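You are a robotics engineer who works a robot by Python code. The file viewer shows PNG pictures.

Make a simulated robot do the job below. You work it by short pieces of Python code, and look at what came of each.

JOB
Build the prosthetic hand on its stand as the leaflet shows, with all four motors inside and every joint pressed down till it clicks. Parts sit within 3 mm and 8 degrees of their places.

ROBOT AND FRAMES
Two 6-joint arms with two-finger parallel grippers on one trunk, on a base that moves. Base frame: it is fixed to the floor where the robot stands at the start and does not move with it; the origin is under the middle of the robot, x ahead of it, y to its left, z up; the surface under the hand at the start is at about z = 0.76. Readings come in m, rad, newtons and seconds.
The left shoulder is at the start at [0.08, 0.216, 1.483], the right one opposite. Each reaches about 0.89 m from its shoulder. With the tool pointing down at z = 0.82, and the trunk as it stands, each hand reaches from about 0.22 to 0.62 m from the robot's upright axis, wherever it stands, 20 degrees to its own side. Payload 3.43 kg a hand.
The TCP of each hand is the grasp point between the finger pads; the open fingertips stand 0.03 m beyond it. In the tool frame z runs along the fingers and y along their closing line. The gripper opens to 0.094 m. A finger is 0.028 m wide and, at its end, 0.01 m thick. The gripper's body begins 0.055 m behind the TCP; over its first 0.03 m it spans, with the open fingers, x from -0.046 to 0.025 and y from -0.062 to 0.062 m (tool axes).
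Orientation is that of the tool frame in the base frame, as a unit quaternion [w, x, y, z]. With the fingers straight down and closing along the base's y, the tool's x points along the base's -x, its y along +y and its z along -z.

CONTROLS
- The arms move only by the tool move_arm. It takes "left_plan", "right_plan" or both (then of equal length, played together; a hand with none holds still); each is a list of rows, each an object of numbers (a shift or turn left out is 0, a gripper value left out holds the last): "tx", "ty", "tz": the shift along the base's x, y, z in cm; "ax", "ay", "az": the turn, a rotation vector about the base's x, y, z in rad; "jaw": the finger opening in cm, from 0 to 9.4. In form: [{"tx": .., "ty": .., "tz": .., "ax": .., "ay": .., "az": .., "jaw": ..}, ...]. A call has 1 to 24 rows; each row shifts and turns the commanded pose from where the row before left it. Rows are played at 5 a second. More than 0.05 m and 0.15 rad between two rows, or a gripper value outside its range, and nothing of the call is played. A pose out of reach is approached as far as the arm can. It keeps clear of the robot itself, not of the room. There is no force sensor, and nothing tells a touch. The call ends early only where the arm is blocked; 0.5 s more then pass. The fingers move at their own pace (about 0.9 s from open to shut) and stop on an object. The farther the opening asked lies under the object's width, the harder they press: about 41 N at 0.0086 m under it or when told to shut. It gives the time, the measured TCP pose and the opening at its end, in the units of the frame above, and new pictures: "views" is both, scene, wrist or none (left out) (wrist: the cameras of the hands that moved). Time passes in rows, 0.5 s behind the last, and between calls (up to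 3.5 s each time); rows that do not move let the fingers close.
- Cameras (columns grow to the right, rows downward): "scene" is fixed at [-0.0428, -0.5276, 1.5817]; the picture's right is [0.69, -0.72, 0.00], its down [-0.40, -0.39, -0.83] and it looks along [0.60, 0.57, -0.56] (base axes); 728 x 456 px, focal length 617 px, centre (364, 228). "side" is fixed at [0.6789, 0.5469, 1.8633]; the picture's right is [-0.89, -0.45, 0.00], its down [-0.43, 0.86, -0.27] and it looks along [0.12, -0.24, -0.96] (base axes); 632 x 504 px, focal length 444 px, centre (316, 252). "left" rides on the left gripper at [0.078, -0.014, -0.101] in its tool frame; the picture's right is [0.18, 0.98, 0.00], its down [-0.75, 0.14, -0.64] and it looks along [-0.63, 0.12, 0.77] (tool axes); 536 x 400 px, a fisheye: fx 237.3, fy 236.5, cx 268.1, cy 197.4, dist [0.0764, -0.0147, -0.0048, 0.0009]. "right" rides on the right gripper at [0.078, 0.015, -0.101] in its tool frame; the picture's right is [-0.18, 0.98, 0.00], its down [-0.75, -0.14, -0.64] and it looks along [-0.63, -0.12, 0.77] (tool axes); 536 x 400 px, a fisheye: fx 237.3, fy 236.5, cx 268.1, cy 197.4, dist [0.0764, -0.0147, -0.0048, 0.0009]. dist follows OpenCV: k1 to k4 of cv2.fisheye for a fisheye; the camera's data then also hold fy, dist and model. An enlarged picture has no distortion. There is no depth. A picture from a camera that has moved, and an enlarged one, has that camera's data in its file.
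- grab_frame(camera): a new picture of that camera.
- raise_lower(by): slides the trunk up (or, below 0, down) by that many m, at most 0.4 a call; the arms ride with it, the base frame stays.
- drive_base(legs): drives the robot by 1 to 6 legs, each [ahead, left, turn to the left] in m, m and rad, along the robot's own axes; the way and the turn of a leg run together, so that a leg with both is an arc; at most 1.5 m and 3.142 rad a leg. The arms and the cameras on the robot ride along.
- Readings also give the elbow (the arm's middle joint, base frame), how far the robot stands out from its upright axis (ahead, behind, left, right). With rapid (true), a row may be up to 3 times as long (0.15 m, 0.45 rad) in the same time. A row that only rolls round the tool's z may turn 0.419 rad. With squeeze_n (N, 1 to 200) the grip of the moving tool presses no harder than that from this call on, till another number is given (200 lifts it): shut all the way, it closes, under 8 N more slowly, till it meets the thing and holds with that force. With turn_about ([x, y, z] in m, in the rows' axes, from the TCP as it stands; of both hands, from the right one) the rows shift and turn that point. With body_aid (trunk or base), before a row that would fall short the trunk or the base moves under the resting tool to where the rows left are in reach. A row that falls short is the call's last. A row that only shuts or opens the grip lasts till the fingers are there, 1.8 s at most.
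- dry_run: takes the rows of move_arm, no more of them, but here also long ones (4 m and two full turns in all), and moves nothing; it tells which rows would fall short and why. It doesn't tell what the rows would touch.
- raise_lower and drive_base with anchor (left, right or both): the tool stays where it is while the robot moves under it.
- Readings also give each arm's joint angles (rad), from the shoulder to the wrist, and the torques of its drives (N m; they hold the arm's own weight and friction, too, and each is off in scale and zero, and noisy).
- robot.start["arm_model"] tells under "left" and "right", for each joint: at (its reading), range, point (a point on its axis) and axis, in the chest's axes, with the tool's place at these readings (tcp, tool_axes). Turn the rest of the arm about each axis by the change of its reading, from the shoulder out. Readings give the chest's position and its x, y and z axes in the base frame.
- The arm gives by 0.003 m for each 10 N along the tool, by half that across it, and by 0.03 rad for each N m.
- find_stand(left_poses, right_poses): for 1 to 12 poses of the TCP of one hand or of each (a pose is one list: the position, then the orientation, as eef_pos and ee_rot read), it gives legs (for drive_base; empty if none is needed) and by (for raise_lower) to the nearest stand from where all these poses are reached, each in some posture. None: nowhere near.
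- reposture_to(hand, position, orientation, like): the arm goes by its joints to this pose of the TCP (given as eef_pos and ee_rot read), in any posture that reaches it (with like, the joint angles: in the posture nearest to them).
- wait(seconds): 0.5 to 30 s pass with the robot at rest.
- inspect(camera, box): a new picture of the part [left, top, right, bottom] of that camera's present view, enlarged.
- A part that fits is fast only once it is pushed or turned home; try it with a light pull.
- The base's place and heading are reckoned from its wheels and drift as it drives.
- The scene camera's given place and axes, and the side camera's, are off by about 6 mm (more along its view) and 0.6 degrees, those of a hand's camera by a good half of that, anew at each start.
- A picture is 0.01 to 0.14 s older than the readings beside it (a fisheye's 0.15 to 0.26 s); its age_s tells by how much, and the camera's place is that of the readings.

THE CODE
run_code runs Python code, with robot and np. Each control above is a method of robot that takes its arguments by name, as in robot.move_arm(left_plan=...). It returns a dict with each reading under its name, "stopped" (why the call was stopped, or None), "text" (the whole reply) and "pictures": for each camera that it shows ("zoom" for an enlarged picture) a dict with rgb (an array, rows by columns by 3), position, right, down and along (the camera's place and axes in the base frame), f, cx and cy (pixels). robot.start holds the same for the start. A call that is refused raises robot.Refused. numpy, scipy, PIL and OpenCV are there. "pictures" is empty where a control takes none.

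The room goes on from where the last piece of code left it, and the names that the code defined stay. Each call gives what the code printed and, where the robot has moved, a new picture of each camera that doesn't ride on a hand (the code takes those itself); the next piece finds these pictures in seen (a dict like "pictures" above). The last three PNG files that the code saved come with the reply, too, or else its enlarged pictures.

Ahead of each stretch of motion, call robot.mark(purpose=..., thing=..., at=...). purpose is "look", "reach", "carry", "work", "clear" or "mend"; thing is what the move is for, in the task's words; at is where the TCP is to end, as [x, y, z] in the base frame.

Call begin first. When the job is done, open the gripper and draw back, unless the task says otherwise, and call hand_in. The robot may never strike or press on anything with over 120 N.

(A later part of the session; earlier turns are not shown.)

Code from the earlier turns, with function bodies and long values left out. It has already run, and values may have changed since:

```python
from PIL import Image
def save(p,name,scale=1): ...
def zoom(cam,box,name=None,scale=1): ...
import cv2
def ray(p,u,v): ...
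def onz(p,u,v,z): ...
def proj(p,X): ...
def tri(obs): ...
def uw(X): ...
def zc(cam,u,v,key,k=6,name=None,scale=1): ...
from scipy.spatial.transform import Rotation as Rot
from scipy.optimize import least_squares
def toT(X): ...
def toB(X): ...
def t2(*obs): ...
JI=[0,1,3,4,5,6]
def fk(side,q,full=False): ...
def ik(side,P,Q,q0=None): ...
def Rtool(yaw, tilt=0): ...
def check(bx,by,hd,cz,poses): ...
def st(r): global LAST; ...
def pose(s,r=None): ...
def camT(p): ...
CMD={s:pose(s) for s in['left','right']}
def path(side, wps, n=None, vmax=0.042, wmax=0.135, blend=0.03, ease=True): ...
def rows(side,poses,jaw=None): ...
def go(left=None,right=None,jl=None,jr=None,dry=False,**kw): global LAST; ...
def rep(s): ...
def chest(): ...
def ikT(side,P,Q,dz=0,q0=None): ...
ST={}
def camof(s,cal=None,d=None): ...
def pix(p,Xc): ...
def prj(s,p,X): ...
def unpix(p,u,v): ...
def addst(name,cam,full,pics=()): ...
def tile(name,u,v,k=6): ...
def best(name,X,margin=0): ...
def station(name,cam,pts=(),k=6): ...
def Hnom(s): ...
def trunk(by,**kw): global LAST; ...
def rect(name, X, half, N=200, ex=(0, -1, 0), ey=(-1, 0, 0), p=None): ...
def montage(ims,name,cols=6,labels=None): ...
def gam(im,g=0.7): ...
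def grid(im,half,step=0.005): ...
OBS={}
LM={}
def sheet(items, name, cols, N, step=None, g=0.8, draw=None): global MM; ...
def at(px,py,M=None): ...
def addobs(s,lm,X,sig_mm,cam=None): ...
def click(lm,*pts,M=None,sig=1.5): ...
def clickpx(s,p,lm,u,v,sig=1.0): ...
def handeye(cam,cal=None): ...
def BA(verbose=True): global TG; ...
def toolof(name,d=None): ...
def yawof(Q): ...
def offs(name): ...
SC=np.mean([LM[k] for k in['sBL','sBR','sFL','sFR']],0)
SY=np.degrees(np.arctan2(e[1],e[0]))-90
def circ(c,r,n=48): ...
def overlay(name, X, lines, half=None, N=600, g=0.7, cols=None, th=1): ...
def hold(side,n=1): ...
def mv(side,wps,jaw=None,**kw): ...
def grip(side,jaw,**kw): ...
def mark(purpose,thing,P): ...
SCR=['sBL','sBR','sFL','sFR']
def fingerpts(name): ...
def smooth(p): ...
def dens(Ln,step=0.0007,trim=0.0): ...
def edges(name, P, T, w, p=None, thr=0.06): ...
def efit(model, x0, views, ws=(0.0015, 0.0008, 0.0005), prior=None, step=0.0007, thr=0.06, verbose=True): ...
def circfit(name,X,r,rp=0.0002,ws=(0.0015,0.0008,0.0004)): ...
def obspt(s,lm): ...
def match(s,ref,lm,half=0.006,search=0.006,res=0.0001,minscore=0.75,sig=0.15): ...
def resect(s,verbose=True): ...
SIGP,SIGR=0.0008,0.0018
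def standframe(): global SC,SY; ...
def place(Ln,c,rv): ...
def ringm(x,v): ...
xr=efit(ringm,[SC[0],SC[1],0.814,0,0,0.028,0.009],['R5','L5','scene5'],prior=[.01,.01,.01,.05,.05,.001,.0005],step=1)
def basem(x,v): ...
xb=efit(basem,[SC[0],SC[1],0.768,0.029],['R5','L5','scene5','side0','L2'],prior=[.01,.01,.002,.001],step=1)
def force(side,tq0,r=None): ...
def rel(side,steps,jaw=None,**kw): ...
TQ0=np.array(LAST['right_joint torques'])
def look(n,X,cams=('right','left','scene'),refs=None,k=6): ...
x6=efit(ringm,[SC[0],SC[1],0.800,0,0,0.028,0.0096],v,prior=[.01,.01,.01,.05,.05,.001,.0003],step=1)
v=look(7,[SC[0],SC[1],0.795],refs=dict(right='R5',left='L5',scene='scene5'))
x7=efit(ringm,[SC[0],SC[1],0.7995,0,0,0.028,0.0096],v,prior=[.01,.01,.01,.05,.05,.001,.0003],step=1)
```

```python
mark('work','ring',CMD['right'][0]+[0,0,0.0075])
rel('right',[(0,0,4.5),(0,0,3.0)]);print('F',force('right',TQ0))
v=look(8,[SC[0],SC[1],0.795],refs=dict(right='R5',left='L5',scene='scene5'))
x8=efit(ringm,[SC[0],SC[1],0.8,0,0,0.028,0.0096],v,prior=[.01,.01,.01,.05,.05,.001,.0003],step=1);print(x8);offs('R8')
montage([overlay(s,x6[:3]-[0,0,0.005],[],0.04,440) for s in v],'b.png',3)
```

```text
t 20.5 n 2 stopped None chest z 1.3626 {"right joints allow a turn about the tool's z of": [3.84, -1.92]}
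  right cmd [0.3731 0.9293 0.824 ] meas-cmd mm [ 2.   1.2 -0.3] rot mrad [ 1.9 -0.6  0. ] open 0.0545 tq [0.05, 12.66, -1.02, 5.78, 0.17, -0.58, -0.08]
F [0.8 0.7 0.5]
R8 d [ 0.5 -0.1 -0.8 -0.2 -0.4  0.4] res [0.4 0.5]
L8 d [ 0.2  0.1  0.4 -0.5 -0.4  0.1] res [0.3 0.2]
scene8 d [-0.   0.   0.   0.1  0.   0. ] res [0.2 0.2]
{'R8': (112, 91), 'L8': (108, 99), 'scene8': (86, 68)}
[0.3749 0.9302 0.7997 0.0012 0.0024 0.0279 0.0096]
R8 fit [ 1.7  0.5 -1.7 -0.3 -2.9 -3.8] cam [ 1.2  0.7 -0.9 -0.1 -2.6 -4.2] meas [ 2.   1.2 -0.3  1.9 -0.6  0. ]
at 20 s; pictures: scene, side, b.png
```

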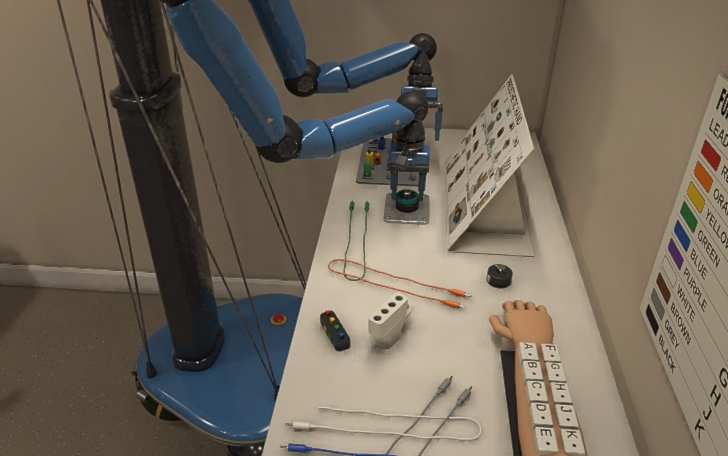

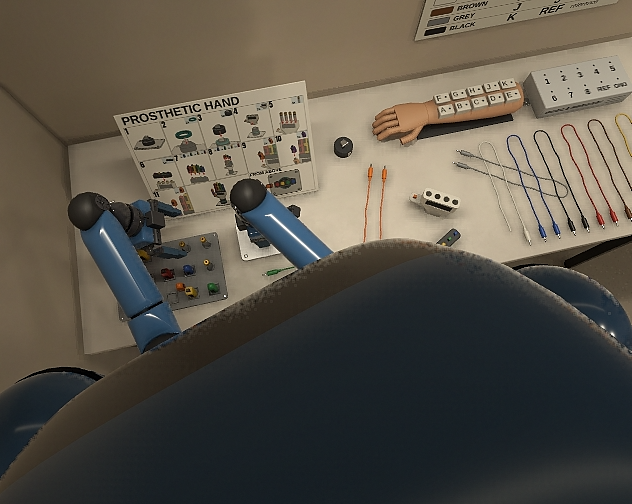

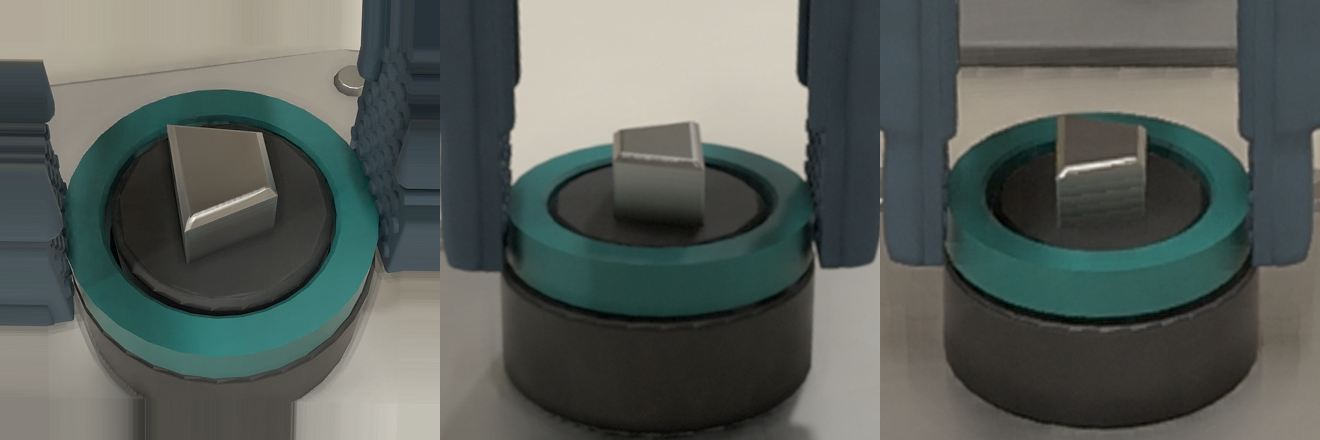

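```python
v=look('8b',[SC[0],SC[1],0.795],refs=dict(right='R5',left='L5',scene='scene5'))
x8=efit(ringm,[SC[0],SC[1],0.8,0,0,0.028,0.0096],v,prior=[.01,.01,.01,.05,.05,.001,.0003],step=1);print(x8);offs('R8b')
print([ST[k]['full']['age_s'] for k in('R8','L8','scene8','R8b','L8b','scene8b')])
mark('work','ring',CMD['right'][0]+[0,0,-0.0125])
rel('right',[(0,0,-4),(0,0,-4),(0,0,-3),(0,0,-1.5),(0,0,0)]);print('F',force('right',TQ0))
v=look(9,[SC[0],SC[1],0.795],refs=dict(right='R5',left='L5',scene='scene5'))
x9=efit(ringm,[SC[0],SC[1],0.799,0,0,0.028,0.0096],v,prior=[.01,.01,.01,.05,.05,.001,.0003],step=1);print(x9);offs('R9')
rel('right',[(0,0,7),(0,0,5),(0,0,0)]);print('F',force('right',TQ0))
v2=look(10,[SC[0],SC[1],0.795],refs=dict(right='R5',left='L5',scene='scene5'))
x9=efit(ringm,[SC[0],SC[1],0.8,0,0,0.028,0.0096],v2,prior=[.01,.01,.01,.05,.05,.001,.0003],step=1);print(x9);offs('R10')
montage([overlay(s,x6[:3]-[0,0,0.005],[],0.04,400) for s in v+v2],'b.png',3)
```

```text
R8b d [ 0.5 -0.1 -0.8 -0.2 -0.4  0.4] res [0.4 0.5]
L8b d [ 0.2  0.1  0.4 -0.5 -0.4  0.1] res [0.3 0.2]
scene8b d [-0.   0.   0.   0.1  0.   0. ] res [0.2 0.2]
{'R8b': (115, 90), 'L8b': (107, 100), 'scene8b': (83, 67)}
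[0.3749 0.9302 0.7997 0.0015 0.0023 0.0279 0.0096]
R8b fit [ 1.7  0.5 -1.7 -0.3 -2.9 -3.8] cam [ 1.2  0.7 -0.9 -0.1 -2.6 -4.2] meas [ 2.   1.2 -0.3  1.9 -0.6  0. ]
[0.226, 0.181, 0.078, 0.226, 0.181, 0.078]
t 21.5 n 5 stopped None chest z 1.3607 {"right joints allow a turn about the tool's z of": [3.84, -1.92]}
  right cmd [0.3731 0.9293 0.8115] meas-cmd mm [2.1 2.3 9.5] rot mrad [-1.3 -3.8  0. ] open 0.0545 tq [-0.46, 5.1, -0.92, 0.35, 0.08, 0.29, -0.05]
F [-2.4 -1.9 20.7]
R9 d [-0.2 -1.4  0.  -0.8  0.1  0.2] res [0.1 0.3]
L9 d [-0.6  0.2  1.  -0.9 -0.2 -1.4] res [0.8 0.8]
scene9 d [-0.   0.   0.   0.1  0.   0. ] res [0.3 0.3 0.1]
{'R9': (110, 86), 'L9': (108, 80), 'scene9': (113, 97)}
[ 0.3753  0.9304  0.7988 -0.0021 -0.0022  0.028   0.0095]
R9 fit [ 2.   0.4 10.4  0.5 -2.5 -4.1] cam [ 2.2  1.9 10.4  1.3 -2.6 -4.2] meas [ 2.1  2.3  9.5 -1.3 -3.8  0. ]
t 22.4 n 3 stopped None chest z 1.3622 {"right joints allow a turn about the tool's z of": [3.84, -1.92]}
  right cmd [0.3731 0.9293 0.8235] meas-cmd mm [2.6 1.1 0.9] rot mrad [-0.6 -1.9  0. ] open 0.0545 tq [-0.06, 13.07, -1.06, 6.23, 0.09, -0.16, -0.05]
F [-0.8 -0.3  1. ]
R10 d [ 0.  -1.  -0.6 -0.7  0.  -0. ] res [0.2 0.2]
L10 d [ 1.1  0.4 -1.3  1.9 -1.1  1.1] res [0.1 0.4]
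scene10 d [-0.   0.   0.   0.1  0.   0. ] res [0.3 0.1 0.1]
{'R10': (115, 97), 'L10': (109, 94), 'scene10': (83, 51)}
[0.3759 0.9301 0.8005 0.0007 0.0027 0.0278 0.0097]
R10 fit [ 2.6  0.6 -0.5 -2.2 -2.  -3. ] cam [ 2.5  1.6  0.1 -1.5 -2.  -3. ] meas [ 2.6  1.1  0.9 -0.6 -1.9  0. ]
at 22 s; pictures: scene, side, b.png
```

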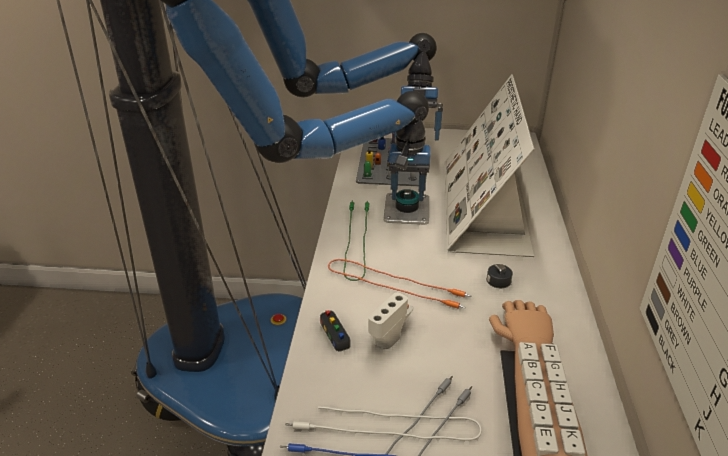

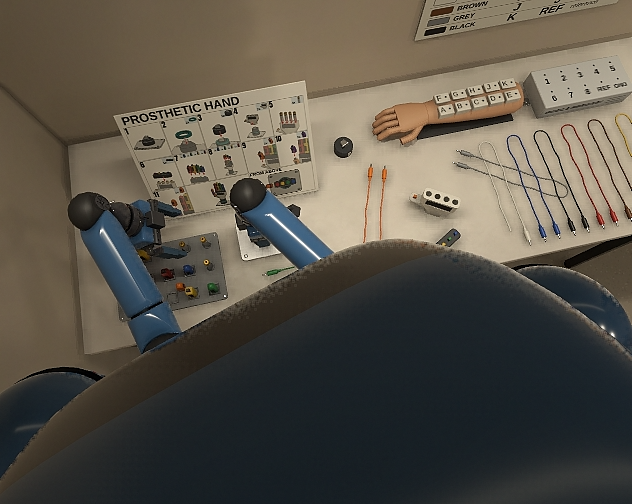

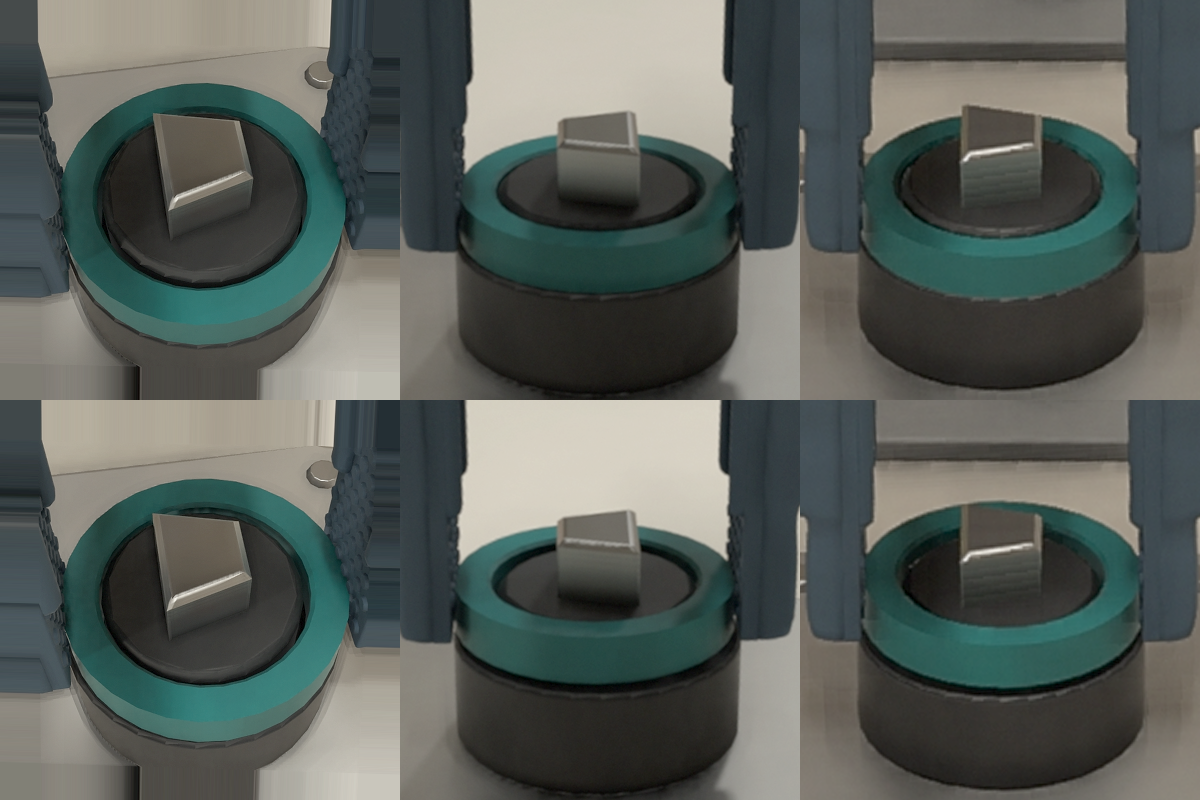

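```python
mark('carry','ring',CMD['right'][0]+[0,0,-0.002])
rel('right',[(-0.3,0,-2.2)])
P=CMD['right'][0];mark('clear','ring',[P[0],P[1],0.87])
grip('right',7.2)
Wp=LM['wTop'].copy();Hw=np.array([Wp[0]-0.002,Wp[1]-0.001,0.85])
mark('reach','wrist',[Wp[0],Wp[1],0.796])
p=path('right',[([P[0],P[1],0.88],None),([0.43,0.70,0.885],Rtool(286)),(Hw,Rtool(296))],blend=0.04);p+=[p[-1]]
print(ikT('right',Hw,Rtool(296)),ikT('right',Hw-[0,0,0.054],Rtool(296)))
go(right=p,jr=7.2)
station('R11','right',[Wp,Wp+[0,0,0.012]]);station('R11','right',[Wp],k=4);station('scene11','scene',[Wp,[SC[0],SC[1],0.79]]);station('side11','side',[Wp,[SC[0],SC[1],0.79]]);station('L11','left',[[SC[0],SC[1],0.79]])
save(ST['R11']['full'],'a.png',1.6);save(ST['R11']['pics'][-1],'b.png',1.5)
```

```text
t 22.8 n 1 stopped None chest z 1.3623 {"right joints allow a turn about the tool's z of": [3.84, -1.92]}
  right cmd [0.3728 0.9293 0.8213] meas-cmd mm [1.1 1.2 1.3] rot mrad [-0.6 -1.9  0. ] open 0.0545 tq [-0.35, 12.83, -0.89, 5.89, 0.13, -0.36, -0.04]
t 23.6 n 1 stopped None chest z 1.3623 {"right joints allow a turn about the tool's z of": [3.84, -1.92]}
  right cmd [0.3728 0.9293 0.8213] meas-cmd mm [1.3 1.2 0.8] rot mrad [ 1.2 -2.5  6.3] open 0.0724 tq [-0.4, 13.16, -0.95, 6.26, 0.17, -0.2, -0.03]
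(array([-0.  ,  0.74,  0.74,  0.  , -1.48, -2.  ]), np.float64(0.0)) (array([-0.  ,  0.91,  0.22,  0.  , -1.13, -2.  ]), np.float64(3.3))
t 26.8 n 14 stopped None chest z 1.3623 {"right joints allow a turn about the tool's z of": [4.887, -0.873]}
  right cmd [0.5812 0.6729 0.85  ] meas-cmd mm [0.9 0.3 0.1] rot mrad [0.2 2.  5.4] open 0.0724 tq [-0.78, 18.49, -0.87, 6.33, 0.15, -0.24, -0.01]
at 27 s; pictures: scene, side, a.png, b.png
```

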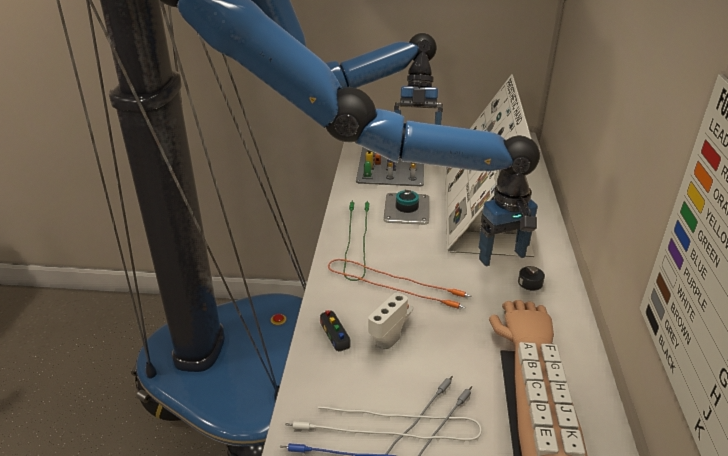

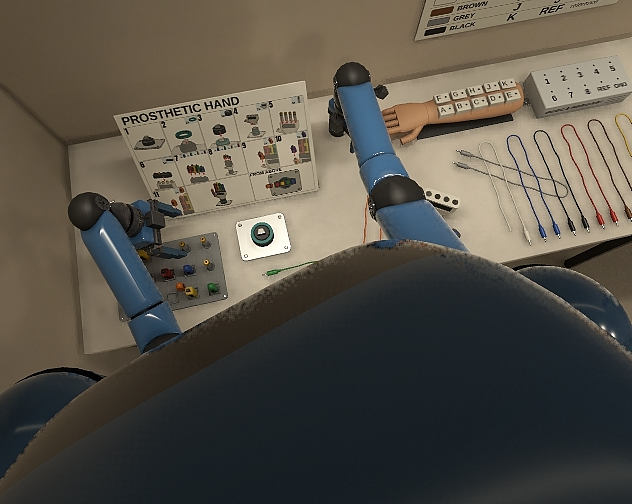

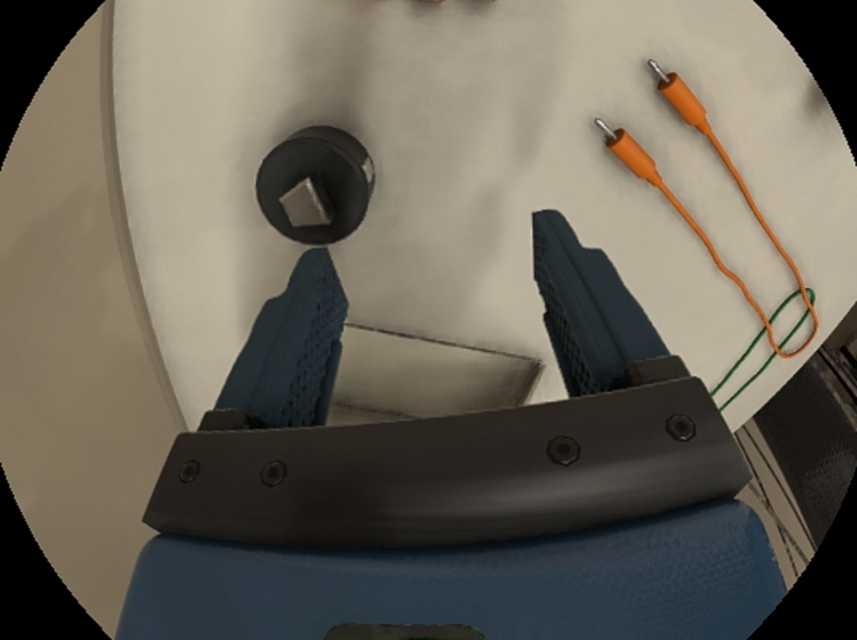

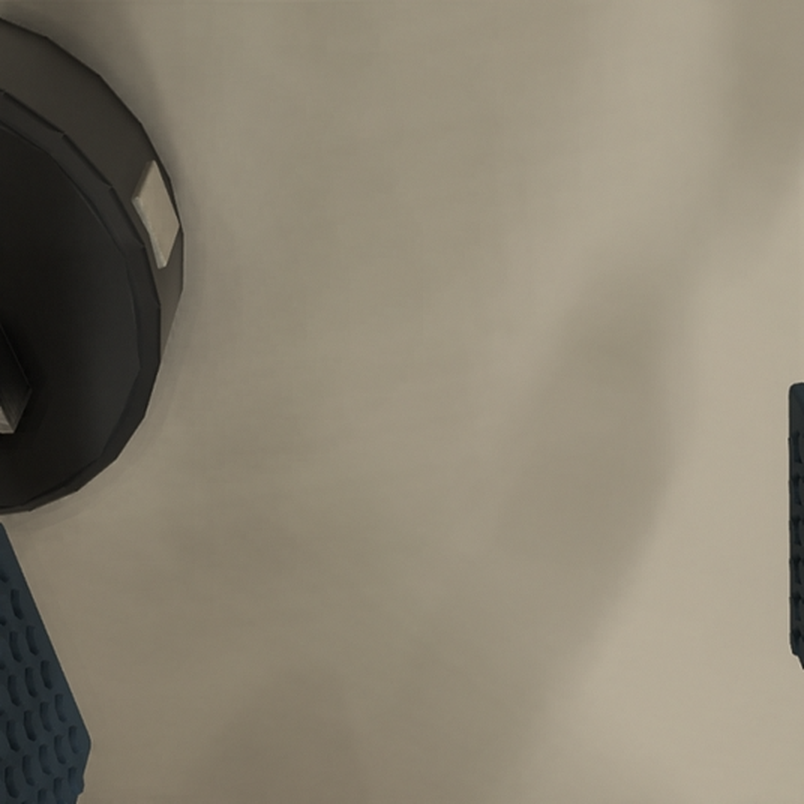

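```python
s=ST['R11'];c,Rc=camof('R11');d=Rc@unpix(s['full'],313/1.6,190/1.6);Wn=c+d*(0.785-c[2])/d[2];print(Wn)
station('R11','right',[Wn+[0,0,0.004]],k=5);station('scene11','scene',[Wn,LM['h2'],[0.26,0.48,0.78],[0.32,1.18,0.79]])
def peg(a,b,d,xo=0):   # trapezoid, wide side (a) to the front (-x), order FL, FR, BR, BL
    return np.array([[xo-d/2,a/2,0],[xo-d/2,-a/2,0],[xo+d/2,-b/2,0],[xo+d/2,b/2,0],[xo-d/2,a/2,0]])
def pl(Ln,c,yaw,tilt=(0,0)): return np.array(Ln)@(Rot.from_rotvec([tilt[0],tilt[1],0])*Rot.from_euler('z',yaw)).as_matrix().T+c
sheet([('R11',Wn,0.035),('scene11',Wn,0.035),('side0',[SC[0],SC[1],0.799],0.02),('R7',[SC[0],SC[1],0.799],0.02),('side0',[SC[0],SC[1],0.811],0.02),('R7',[SC[0],SC[1],0.811],0.02)],'a.png',3,440,step=0.005,g=0.55)
A=ST['scene11']['full']['rgb'].astype(int)-ST['scene10']['full']['rgb'].astype(int)
Image.fromarray(np.clip(np.abs(A)*2,0,255).astype(np.uint8)).save('b.png')
```

```text
[0.6365 0.6715 0.785 ]
at 27 s; pictures: a.png, b.png
```

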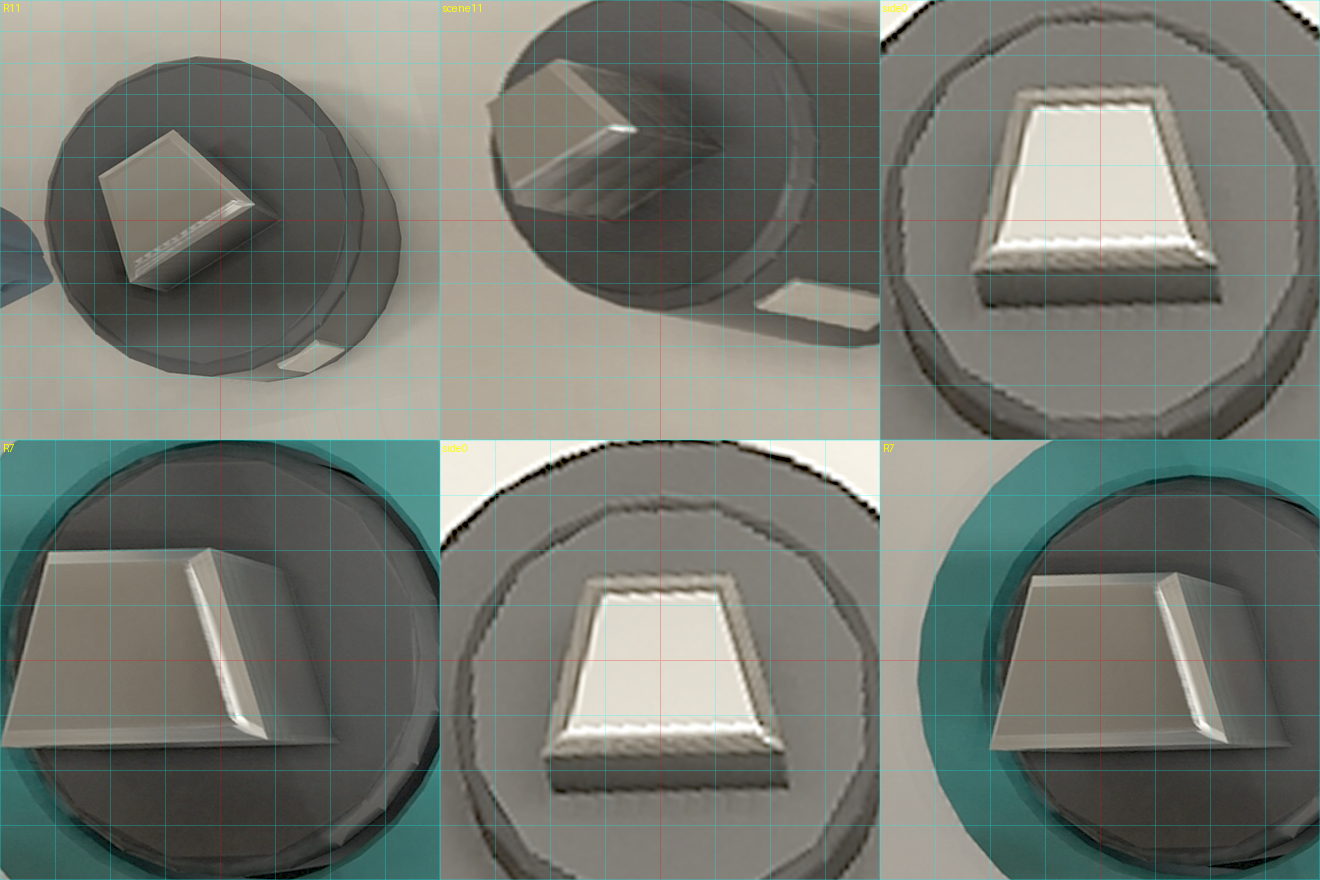

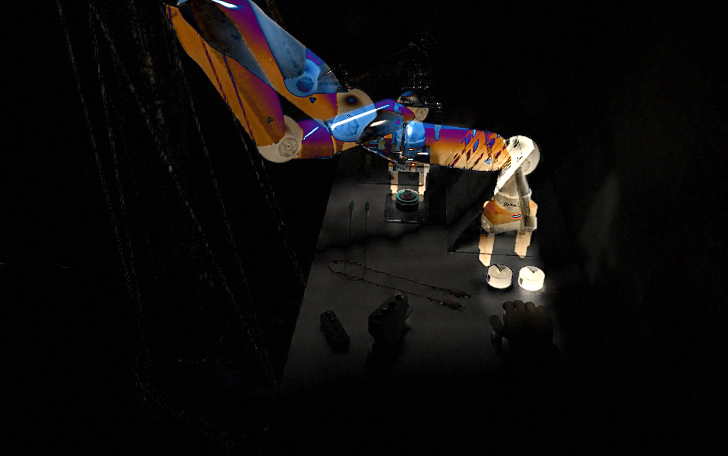

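```python
print(ST['R11']['full']['age_s'],ST['scene11']['full']['age_s'])
LAST=robot.wait(seconds=0.8);print(LAST['t'])
station('R12','right');station('scene12','scene')
save(ST['R12']['full'],'a.png',1.6)
```

```text
0.22 0.039
27.6
at 28 s; pictures: scene, side, a.png
```

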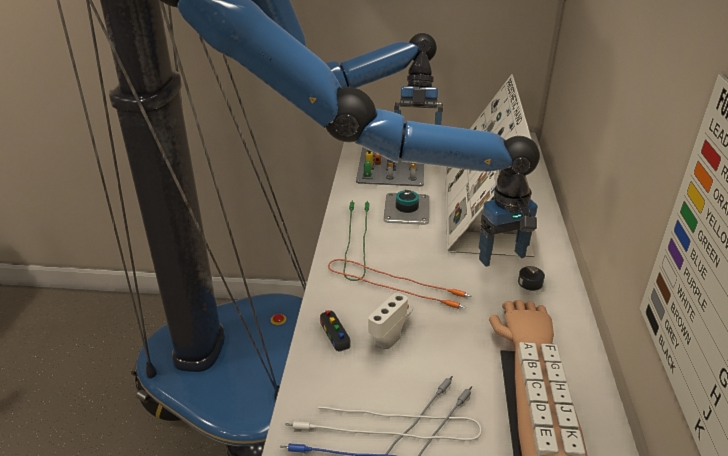

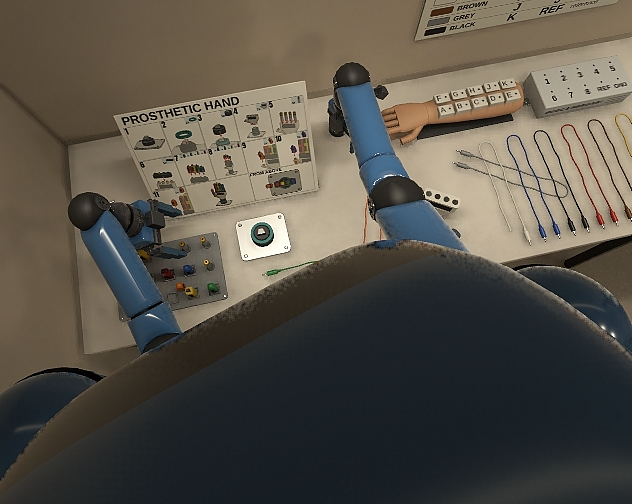

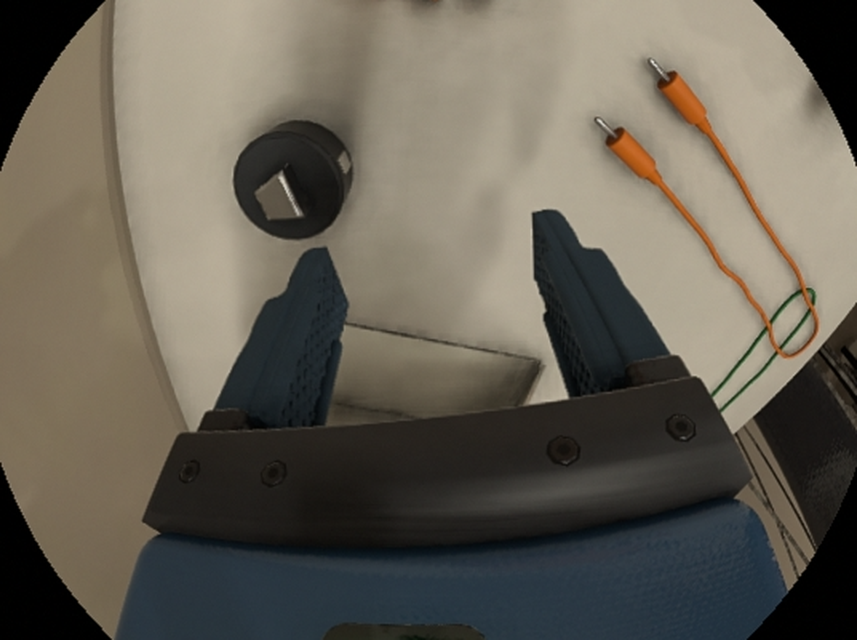

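```python
Wn=np.array([0.647,0.6735,0.785])
station('R12','right',[Wn+[0,0,0.004]],k=5);station('scene12','scene',[Wn]+[[SC[0],SC[1],0.78]])
for l in SCR: match('scene12','scene5',l)
resect('scene12')
def pegm(c,yaw,v,a,b,d,h,ch,tilt=(0,0),top=True):
    # visible outline of a trapezoid peg standing on c
    B=peg(a,b,d);cam=camof(v)[0];Lns=[]
    Bw=pl(B,c,yaw,tilt);Sh=pl(B+[0,0,h-ch],c,yaw,tilt)
    Tp=pl(peg(a-2.6*ch,b-1.55*ch,d-2*ch)+[0,0,h],c,yaw,tilt);ctr=Bw[:4].mean(0);vis=[]
    for i in range(4):
        e=Bw[i+1]-Bw[i];n=np.array([e[1],-e[0],0]);n*=np.sign(n@(Bw[i]-ctr));vis.append(n@(cam-Bw[i])>0)
    return Bw,Sh,Tp,vis
VIS={}
def pegl(c,yaw,v,dims,key,tilt=(0,0),base=True):
    Bw,Sh,Tp,vis=pegm(c,yaw,v,*dims,tilt=tilt);vis=VIS.setdefault((key,v),vis);Ls=[]
    for i in range(4):
        if vis[i]:
            if base: Ls.append(Bw[i:i+2])
        else:
            e=Sh[i+1]-Sh[i];n=np.array([e[1],-e[0],0]);n*=np.sign(n@(Sh[i]-Sh[:4].mean(0)));n/=np.linalg.norm(n);w=camof(v)[0]-Sh[i]
            steep=VIS.setdefault((key,v,i),(n@w+w[2])>0)
            Ls.append(Sh[i:i+2] if steep else Tp[i:i+2])
        if vis[i]!=vis[i-1]: Ls.append(np.array([Bw[i],Sh[i]]))
    return Ls
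BIG=(0.022,0.0135,0.016,0.012,0.0015)
m=lambda x,v: pegl(x[:3],x[3],v,(x[4],x[5],x[6],x[7],0.0015),'sp')
xs=efit(m,[SC[0],SC[1],0.799,np.radians(SY),*BIG[:4]],['side0','R7','R9','L3','L2','scene1'],prior=[.002,.002,.002,.05,.002,.002,.002,.002],ws=(0.001,0.0006,0.0004));print(xs,np.degrees(xs[3]),SC,SY)
BIG=(*xs[4:8],0.0015)
def wristm(x,v,key='w'):
    t=(x[5],x[6]) if len(x)>5 else (0,0)
    return pegl(x[:3],x[3],v,BIG,key,t)+[pl(circ([0,0,-0.0008],x[4],60),x[:3],0,t)]
xw=efit(wristm,[0.647,0.6735,0.785,np.radians(33),0.0255],['R12','scene12'],prior=[.01,.01,.0005,.2,.001],ws=(0.003,0.0015,0.0008,0.0005));print(xw,np.degrees(xw[3]))
montage([overlay(s,xs[:3],m(xs,s),0.02,330,g=0.55) for s in['side0','R7','L3','scene1']]+[overlay(s,xw[:3],wristm(xw,s),0.032,330,g=0.55) for s in['R12','scene12']],'a.png',4)
for az in(0,15,30):
  for t in(20,25,30,35):
    Q=Rtool(180+az,t);Pg=np.array([xw[0],xw[1],0.776])-Q[:,2]*0.017
    Q2=Rtool(180+az-np.degrees(xw[3])+SY,t);Ps=np.array([SC[0],SC[1],0.799+0.016+0.02])-Q2[:,2]*0.017
    print(az,t,ikT('right',Pg,Q),ikT('right',Ps,Q2))
```

```text
scene12 d [ 0.   0.   0.   0.1 -0.   0.1] res [0.2 0.5 0.4]
{'side0': (109, 92), 'R7': (117, 94), 'R9': (117, 91), 'L3': (122, 119), 'L2': (117, 66), 'scene1': (121, 112)}
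[0.3755 0.9311 0.799  0.0291 0.0212 0.0125 0.0158 0.0127] 1.6653340640936722 [0.3755 0.9307 0.7692] 1.51081352629501
{'R12': (356, 288), 'scene12': (258, 145)}
[0.647  0.6735 0.7855 0.5456 0.0254] 31.26207498486918
0 20 (array([-0.  ,  0.89,  0.22, -0.01, -0.75,  0.03]), np.float64(3.7)) (array([-0.76,  0.24,  1.53, -0.34, -1.66,  1.25]), np.float64(0.0))
0 25 (array([-0.01,  0.73,  0.5 , -0.02, -0.8 ,  0.03]), np.float64(0.0)) (array([-0.8 ,  0.22,  1.52, -0.42, -1.63,  1.29]), np.float64(0.0))
0 30 (array([-0.01,  0.64,  0.65, -0.02, -0.76,  0.04]), np.float64(0.0)) (array([-0.84,  0.21,  1.51, -0.51, -1.61,  1.33]), np.float64(0.0))
0 35 (array([-0.01,  0.57,  0.73, -0.02, -0.69,  0.04]), np.float64(0.0)) (array([-0.87,  0.2 ,  1.49, -0.6 , -1.58,  1.37]), np.float64(0.0))
15 20 (array([ 0.03,  0.89,  0.22,  0.13, -0.77, -0.35]), np.float64(5.5)) (array([-0.74,  0.19,  1.59, -0.3 , -1.59,  0.98]), np.float64(0.0))
15 25 (array([ 0.04,  0.76,  0.44,  0.17, -0.79, -0.37]), np.float64(0.0)) (array([-0.78,  0.16,  1.61, -0.38, -1.54,  1.02]), np.float64(0.0))
15 30 (array([ 0.05,  0.66,  0.6 ,  0.21, -0.77, -0.4 ]), np.float64(0.0)) (array([-0.81,  0.14,  1.61, -0.46, -1.49,  1.07]), np.float64(0.0))
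15 35 (array([ 0.06,  0.6 ,  0.69,  0.26, -0.71, -0.44]), np.float64(0.0)) (array([-0.85,  0.11,  1.6 , -0.55, -1.45,  1.12]), np.float64(0.0))
30 20 (array([ 0.06,  0.89,  0.22,  0.25, -0.81, -0.71]), np.float64(11.7)) (array([-0.71,  0.15,  1.65, -0.23, -1.53,  0.7 ]), np.float64(0.0))
30 25 (array([ 0.08,  0.87,  0.22,  0.35, -0.75, -0.79]), np.float64(4.0)) (array([-0.74,  0.11,  1.67, -0.3 , -1.46,  0.74]), np.float64(0.0))
30 30 (array([ 0.09,  0.77,  0.38,  0.42, -0.76, -0.85]), np.float64(0.0)) (array([-0.77,  0.07,  1.69, -0.37, -1.39,  0.79]), np.float64(0.0))
30 35 (array([ 0.11,  0.69,  0.51,  0.51, -0.75, -0.91]), np.float64(0.0)) (array([-0.8 ,  0.04,  1.7 , -0.45, -1.31,  0.84]), np.float64(0.0))
at 28 s; pictures: a.png
```

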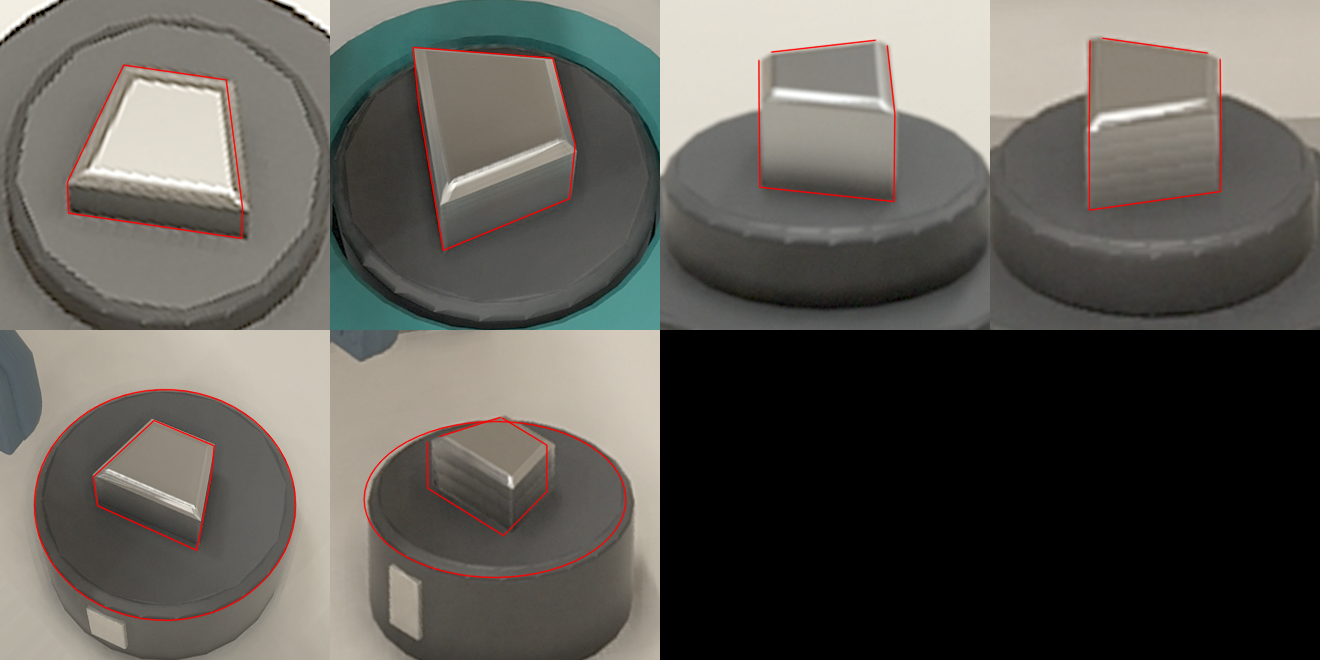

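```python
c,Rc=camof('side0')
for u,v in[(372,126),(374,120),(373,132)]:
    d=Rc@unpix(ST['side0']['full'],u,v);print('mannequin',c+d*(0.775-c[2])/d[2])
Qw=Rtool(195,27);Gw=np.array([0.6475,0.6735,0.7805])-Qw[:,2]*0.020;print(Gw,ikT('right',Gw,Qw))
Hw=Gw+np.array([-0.012,-0.003,0.040])
mark('reach','wrist',Gw)
p=path('right',[(Hw,Qw)]);p+=[p[-1]]
t=robot.dry_run(right_plan=rows('right',p+[(Gw,Qw)]))['text'];print(t)
if 'every row' in t:
    go(right=p,jr=6.7)
    station('R13','right',[Wn+[0,0,0.002]],k=4.5);station('scene13','scene',[Wn])
    xw=efit(lambda x,v:wristm(x,v,'w13'),[0.647,0.6735,0.7855,0.5456,0.0254],['R13'],prior=[.01,.01,.0002,.2,.0002],ws=(0.003,0.0015,0.0008,0.0005));print(xw,np.degrees(xw[3]));offs('R13')
    montage([overlay(s,xw[:3],wristm(xw,s,'w13'),0.05,500,g=0.55) for s in['R13','scene13']],'a.png',4)
```

```text
mannequin [0.6307 0.5828 0.775 ]
mannequin [0.648  0.5731 0.775 ]
mannequin [0.612  0.5844 0.775 ]
[0.6387 0.6711 0.7983] (array([ 0.04,  0.69,  0.6 ,  0.17, -0.84, -0.37]), np.float64(0.0))
every row is in reach
t 30.9 n 16 stopped None chest z 1.3623 {"right joints allow a turn about the tool's z of": [3.316, -2.618]}
  right cmd [0.6267 0.6681 0.8383] meas-cmd mm [ 0.8  1.2 -0.2] rot mrad [-1.  -2.8  0.9] open 0.0675 tq [-0.64, 16.55, -0.84, 6.92, 0.26, 0.4, -0.05]
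{'R13': (349, 183)}
[0.6488 0.6745 0.7867 0.5379 0.0254] 30.817147790638327
R13 fit [ 2.3  1.9  0.4 -1.4 -2.7 -0.7] cam [ 2.3  1.9  0.4 -1.4 -2.7 -0.7] meas [ 0.8  1.2 -0.2 -1.  -2.8  0.9]
at 31 s; pictures: scene, side, a.png
```

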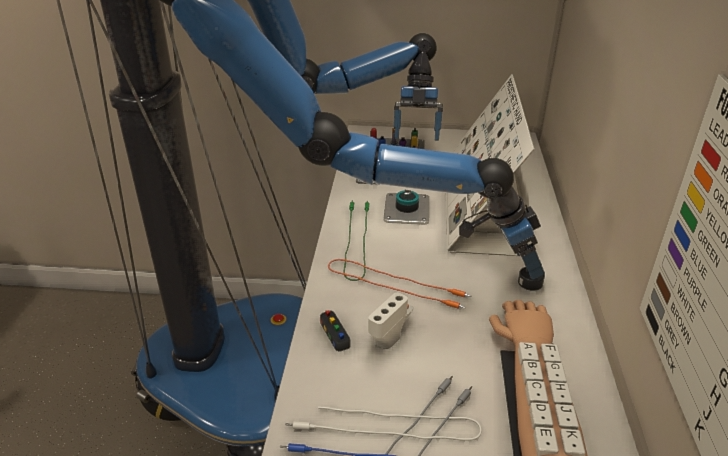

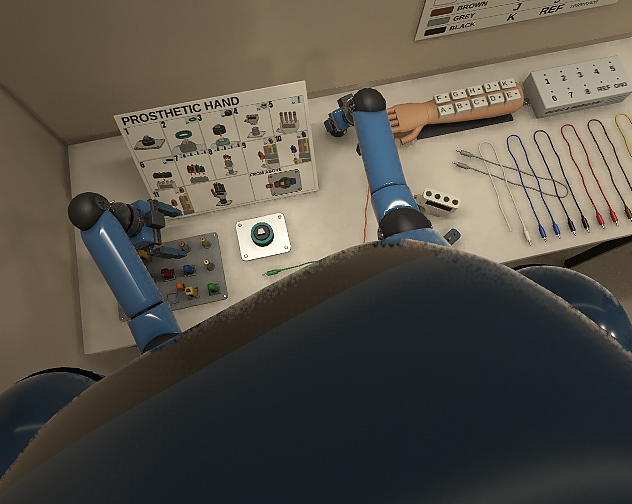

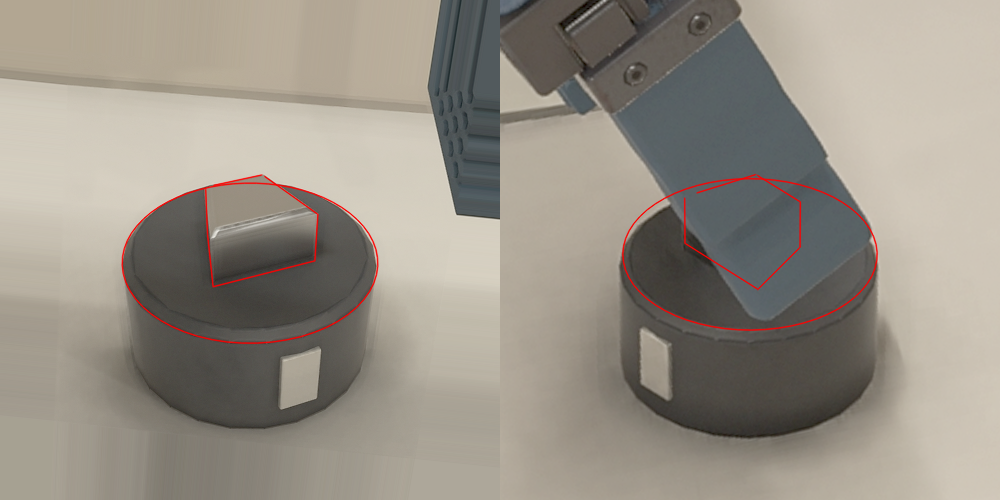

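```python
Gw=np.array([0.6465,0.6726,0.7810])-Qw[:,2]*0.020
mark('reach','wrist',Gw)
mv('right',[(Gw,Qw)],vmax=0.018)
r=grip('right',0)
station('R14','right',[Wn+[0,0,0.002]],k=3.5)
x14=efit(lambda x,v:wristm(x,v,'w14'),[0.6475,0.6735,0.7855,0.54,0.0254],['R14'],prior=[.01,.01,.002,.2,.0001],ws=(0.003,0.0015,0.0008,0.0005));print(x14,np.degrees(x14[3]));offs('R14')
P,Q=toolof('R14');inh=Q.T@(x14[:3]-P);print('in hand',inh)
if 0.046<r['right_opening']<0.054:
    Qs=Rtool(195-np.degrees(x14[3])+SY,27)
    Hs=np.array([SC[0],SC[1],0.8412])-Qs@inh-[0.002,0.001,0]
    mark('carry','wrist',Hs)
    p=path('right',[([Gw[0]-0.02,Gw[1],0.865],None),([0.40,0.69,0.885],Rtool(180,27)),([Hs[0],Hs[1],0.885],Qs),(Hs,None)],blend=0.04);p+=[p[-1]]
    t=robot.dry_run(right_plan=rows('right',p))['text'];print(t,len(p))
    if 'every row' in t:
        go(right=p)
        v=look(15,[[SC[0],SC[1],0.835],[SC[0],SC[1],0.81]],refs=dict(left='L5',scene='scene5'))
        montage([overlay(s,[SC[0],SC[1],0.82],[],0.045,440) for s in v],'b.png',3);save(ST['R15']['full'],'a.png',1.6)
```

```text
t 32.0 n 4 stopped None chest z 1.3623 {"right joints allow a turn about the tool's z of": [3.316, -2.618]}
  right cmd [0.6377 0.6702 0.7988] meas-cmd mm [ 1.5  3.  -0. ] rot mrad [-4.1 -2.5  2.1] open 0.0675 tq [-0.56, 17.7, -0.89, 6.38, 0.26, 0.23, -0.05]
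t 33.2 n 1 stopped None chest z 1.3623 {"right joints allow a turn about the tool's z of": [3.316, -2.618]}
  right cmd [0.6377 0.6702 0.7988] meas-cmd mm [ 1.2  2.9 -0. ] rot mrad [-3.7 -2.2  0.3] open 0.0507 tq [-0.52, 17.97, -0.89, 6.34, 0.37, 0.36, -0.04]
{'R14': (327, 202)}
[0.6486 0.6734 0.7865 0.5045 0.0257] 28.90483875738303
R14 fit [ 1.8  1.1  0.8 -2.   0.5 -1.3] cam [ 1.8  1.1  0.8 -2.   0.5 -1.3] meas [ 1.2  2.9 -0.  -3.7 -2.2  0.3]
in hand [-0.0023 -0.0003  0.0159]
every row is in reach 17
t 36.9 n 17 stopped None chest z 1.3623 {"right joints allow a turn about the tool's z of": [1.92, -4.014]}
  right cmd [0.3644 0.932  0.8543] meas-cmd mm [ 1.5  2.5 -0.8] rot mrad [-5.  -2.2  1.2] open 0.0507 tq [-0.15, 10.68, -0.87, 6.9, -0.34, 0.15, -0.09]
L15 d [ 1.3  0.  -1.   1.7 -1.3 -1.2] res [0.8 1.1 0.6]
scene15 d [-0.  -0.   0.   0.1  0.   0. ] res [0.1 0.4 0.3]
at 37 s; pictures: scene, side, b.png, a.png
```

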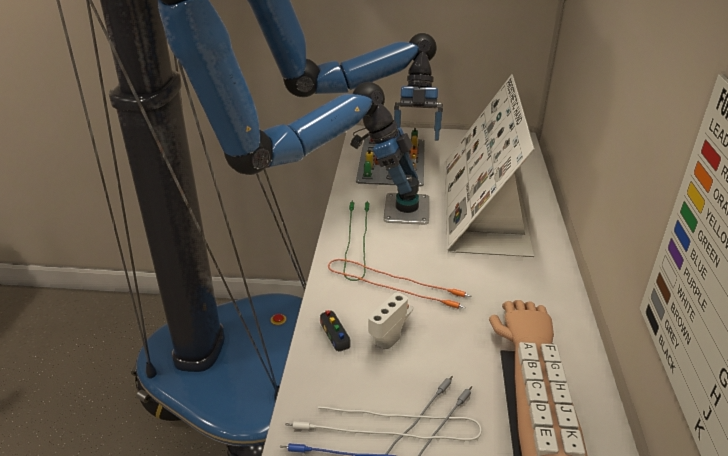

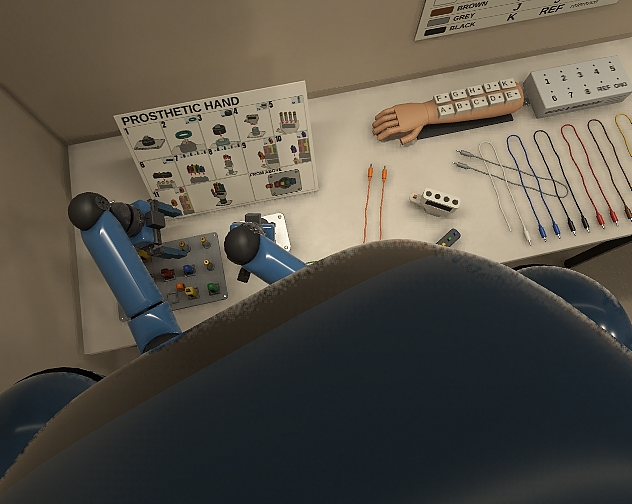

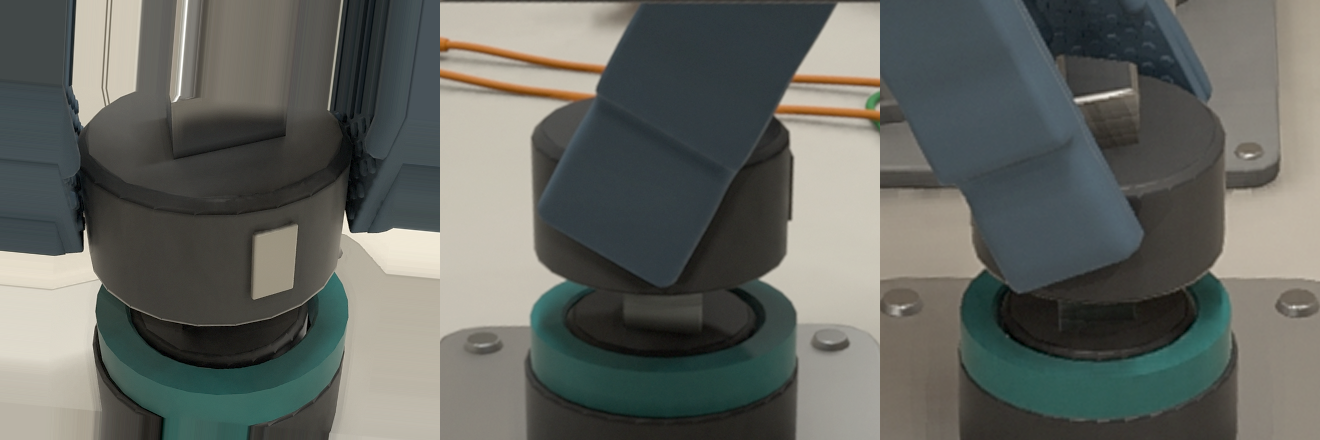

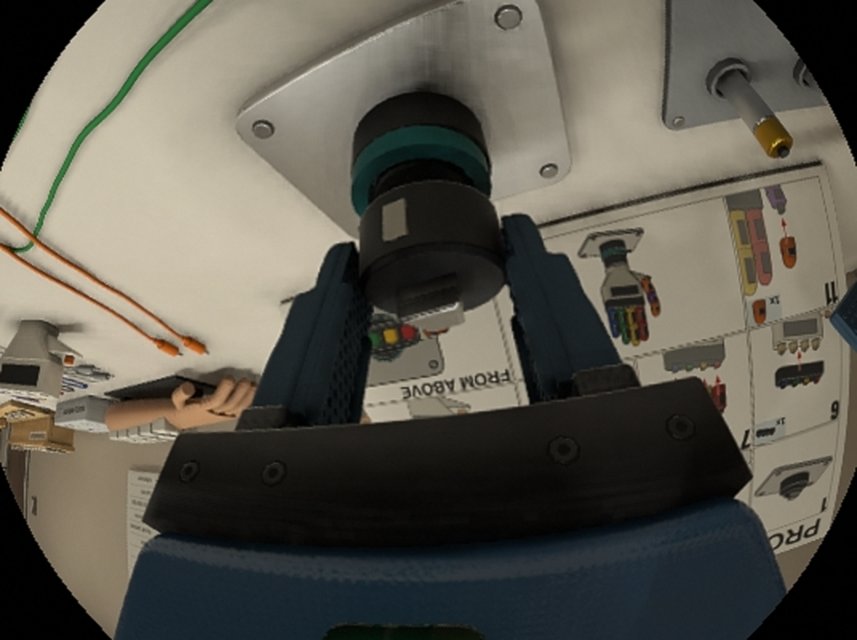

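```python
station('R15','right',[[SC[0],SC[1],0.845],LM['tBR'],LM['m2'],[SC[0]-0.01,SC[1],0.78]]);station('R15','right',[[SC[0],SC[1],0.825]],k=3)
sheet([('R15',LM[k],0.007) for k in['sBL','sFL','sFR','tBR','m2']]+[('R5',LM[k],0.007) for k in['tBR']],'a.png',6,220,step=0.0035)
```

```text
at 37 s; pictures: a.png
```

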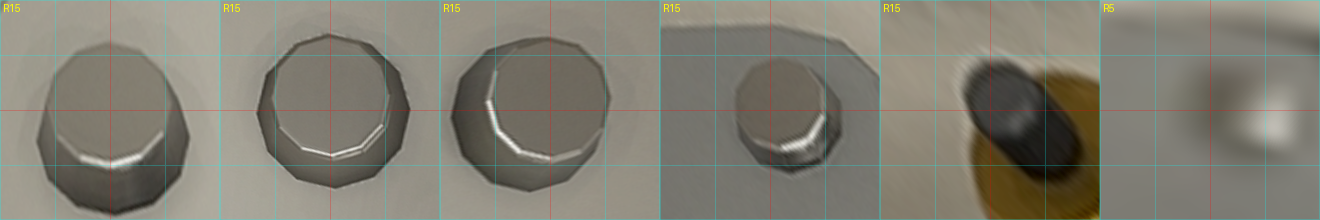

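```python
click('sBL',(109,101),sig=2.5);click('sFL',(330,96),sig=2);click('sFR',(551,98),sig=2);click('tBR',(778,102),sig=3);click('m2',(997,93),sig=5)
resect('R15')
def sil(c,r,z0,z1,v):
    w=camof(v)[0]-np.array(c);dn=np.hypot(w[0],w[1]);a=np.arctan2(w[1],w[0]);b=np.arccos(min(r/dn,1))
    return [np.array([[c[0]+r*np.cos(a+s*b),c[1]+r*np.sin(a+s*b),z] for z in(z0,z1)]) for s in(-1,1)]
def arc(c,r,v,near=True,n=24,span=1.45):
    w=camof(v)[0]-np.array(c);a=np.arctan2(w[1],w[0])+(0 if near else np.pi);t=np.linspace(a-span,a+span,n)
    return np.array(c)+r*np.stack([np.cos(t),np.sin(t),0*t],1)
def tl(Lns,c,t): 
    Rm=Rot.from_rotvec([t[0],t[1],0]).as_matrix();return [(np.array(Ln)-c)@Rm.T+c for Ln in Lns]
def wrist2(x,v,key):
    c=x[:3];Ls=[arc(c-[0,0,x[7]],x[4],v),arc(c,x[4]-0.0015,v,False)]+sil(c,x[4],c[2]-x[7],c[2]-0.002,v)
    if v[0]!='L': Ls+=pegl(c,x[3],v,BIG,key)
    return tl(Ls,c,x[5:7])
v=['R15','L15','scene15']
x15=efit(lambda x,v:wrist2(x,v,'w15'),[SC[0],SC[1],0.8405,np.radians(SY),0.0256,0,0,0.0255],v,prior=[.01,.01,.01,.2,.0003,.05,.05,.001],ws=(0.002,0.001,0.0006,0.0004))
print(x15,np.degrees(x15[3]),'target',xs[:3],np.degrees(xs[3]));offs('R15')
montage([overlay(s,[SC[0],SC[1],0.825],wrist2(x15,s,'w15')+[arc([xs[0],xs[1],0.7683],0.029,s)]+sil(xs[:3],0.029,0.768,0.788,s),0.042,440) for s in v],'b.png',3)
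```

```text
R15 d [-1.  -0.1  0.1  0.7 -0.8  0.7] res [1.3 0.6 0.6 1.1 1.2]
{'R15': (370, 258), 'L15': (208, 201), 'scene15': (335, 286)}
[0.3752 0.9316 0.8404 0.0581 0.0258 0.0048 0.001  0.0257] 3.3313689276730845 target [0.3755 0.9311 0.799 ] 1.6653340640936722
R15 fit [ 0.4  2.  -0.7 -1.9 -2.5  0.7] cam [ 1.4  2.  -0.8 -2.6 -1.6 -0.1] meas [ 1.5  2.5 -0.8 -5.  -2.2  1.2]
at 37 s; pictures: b.png
```

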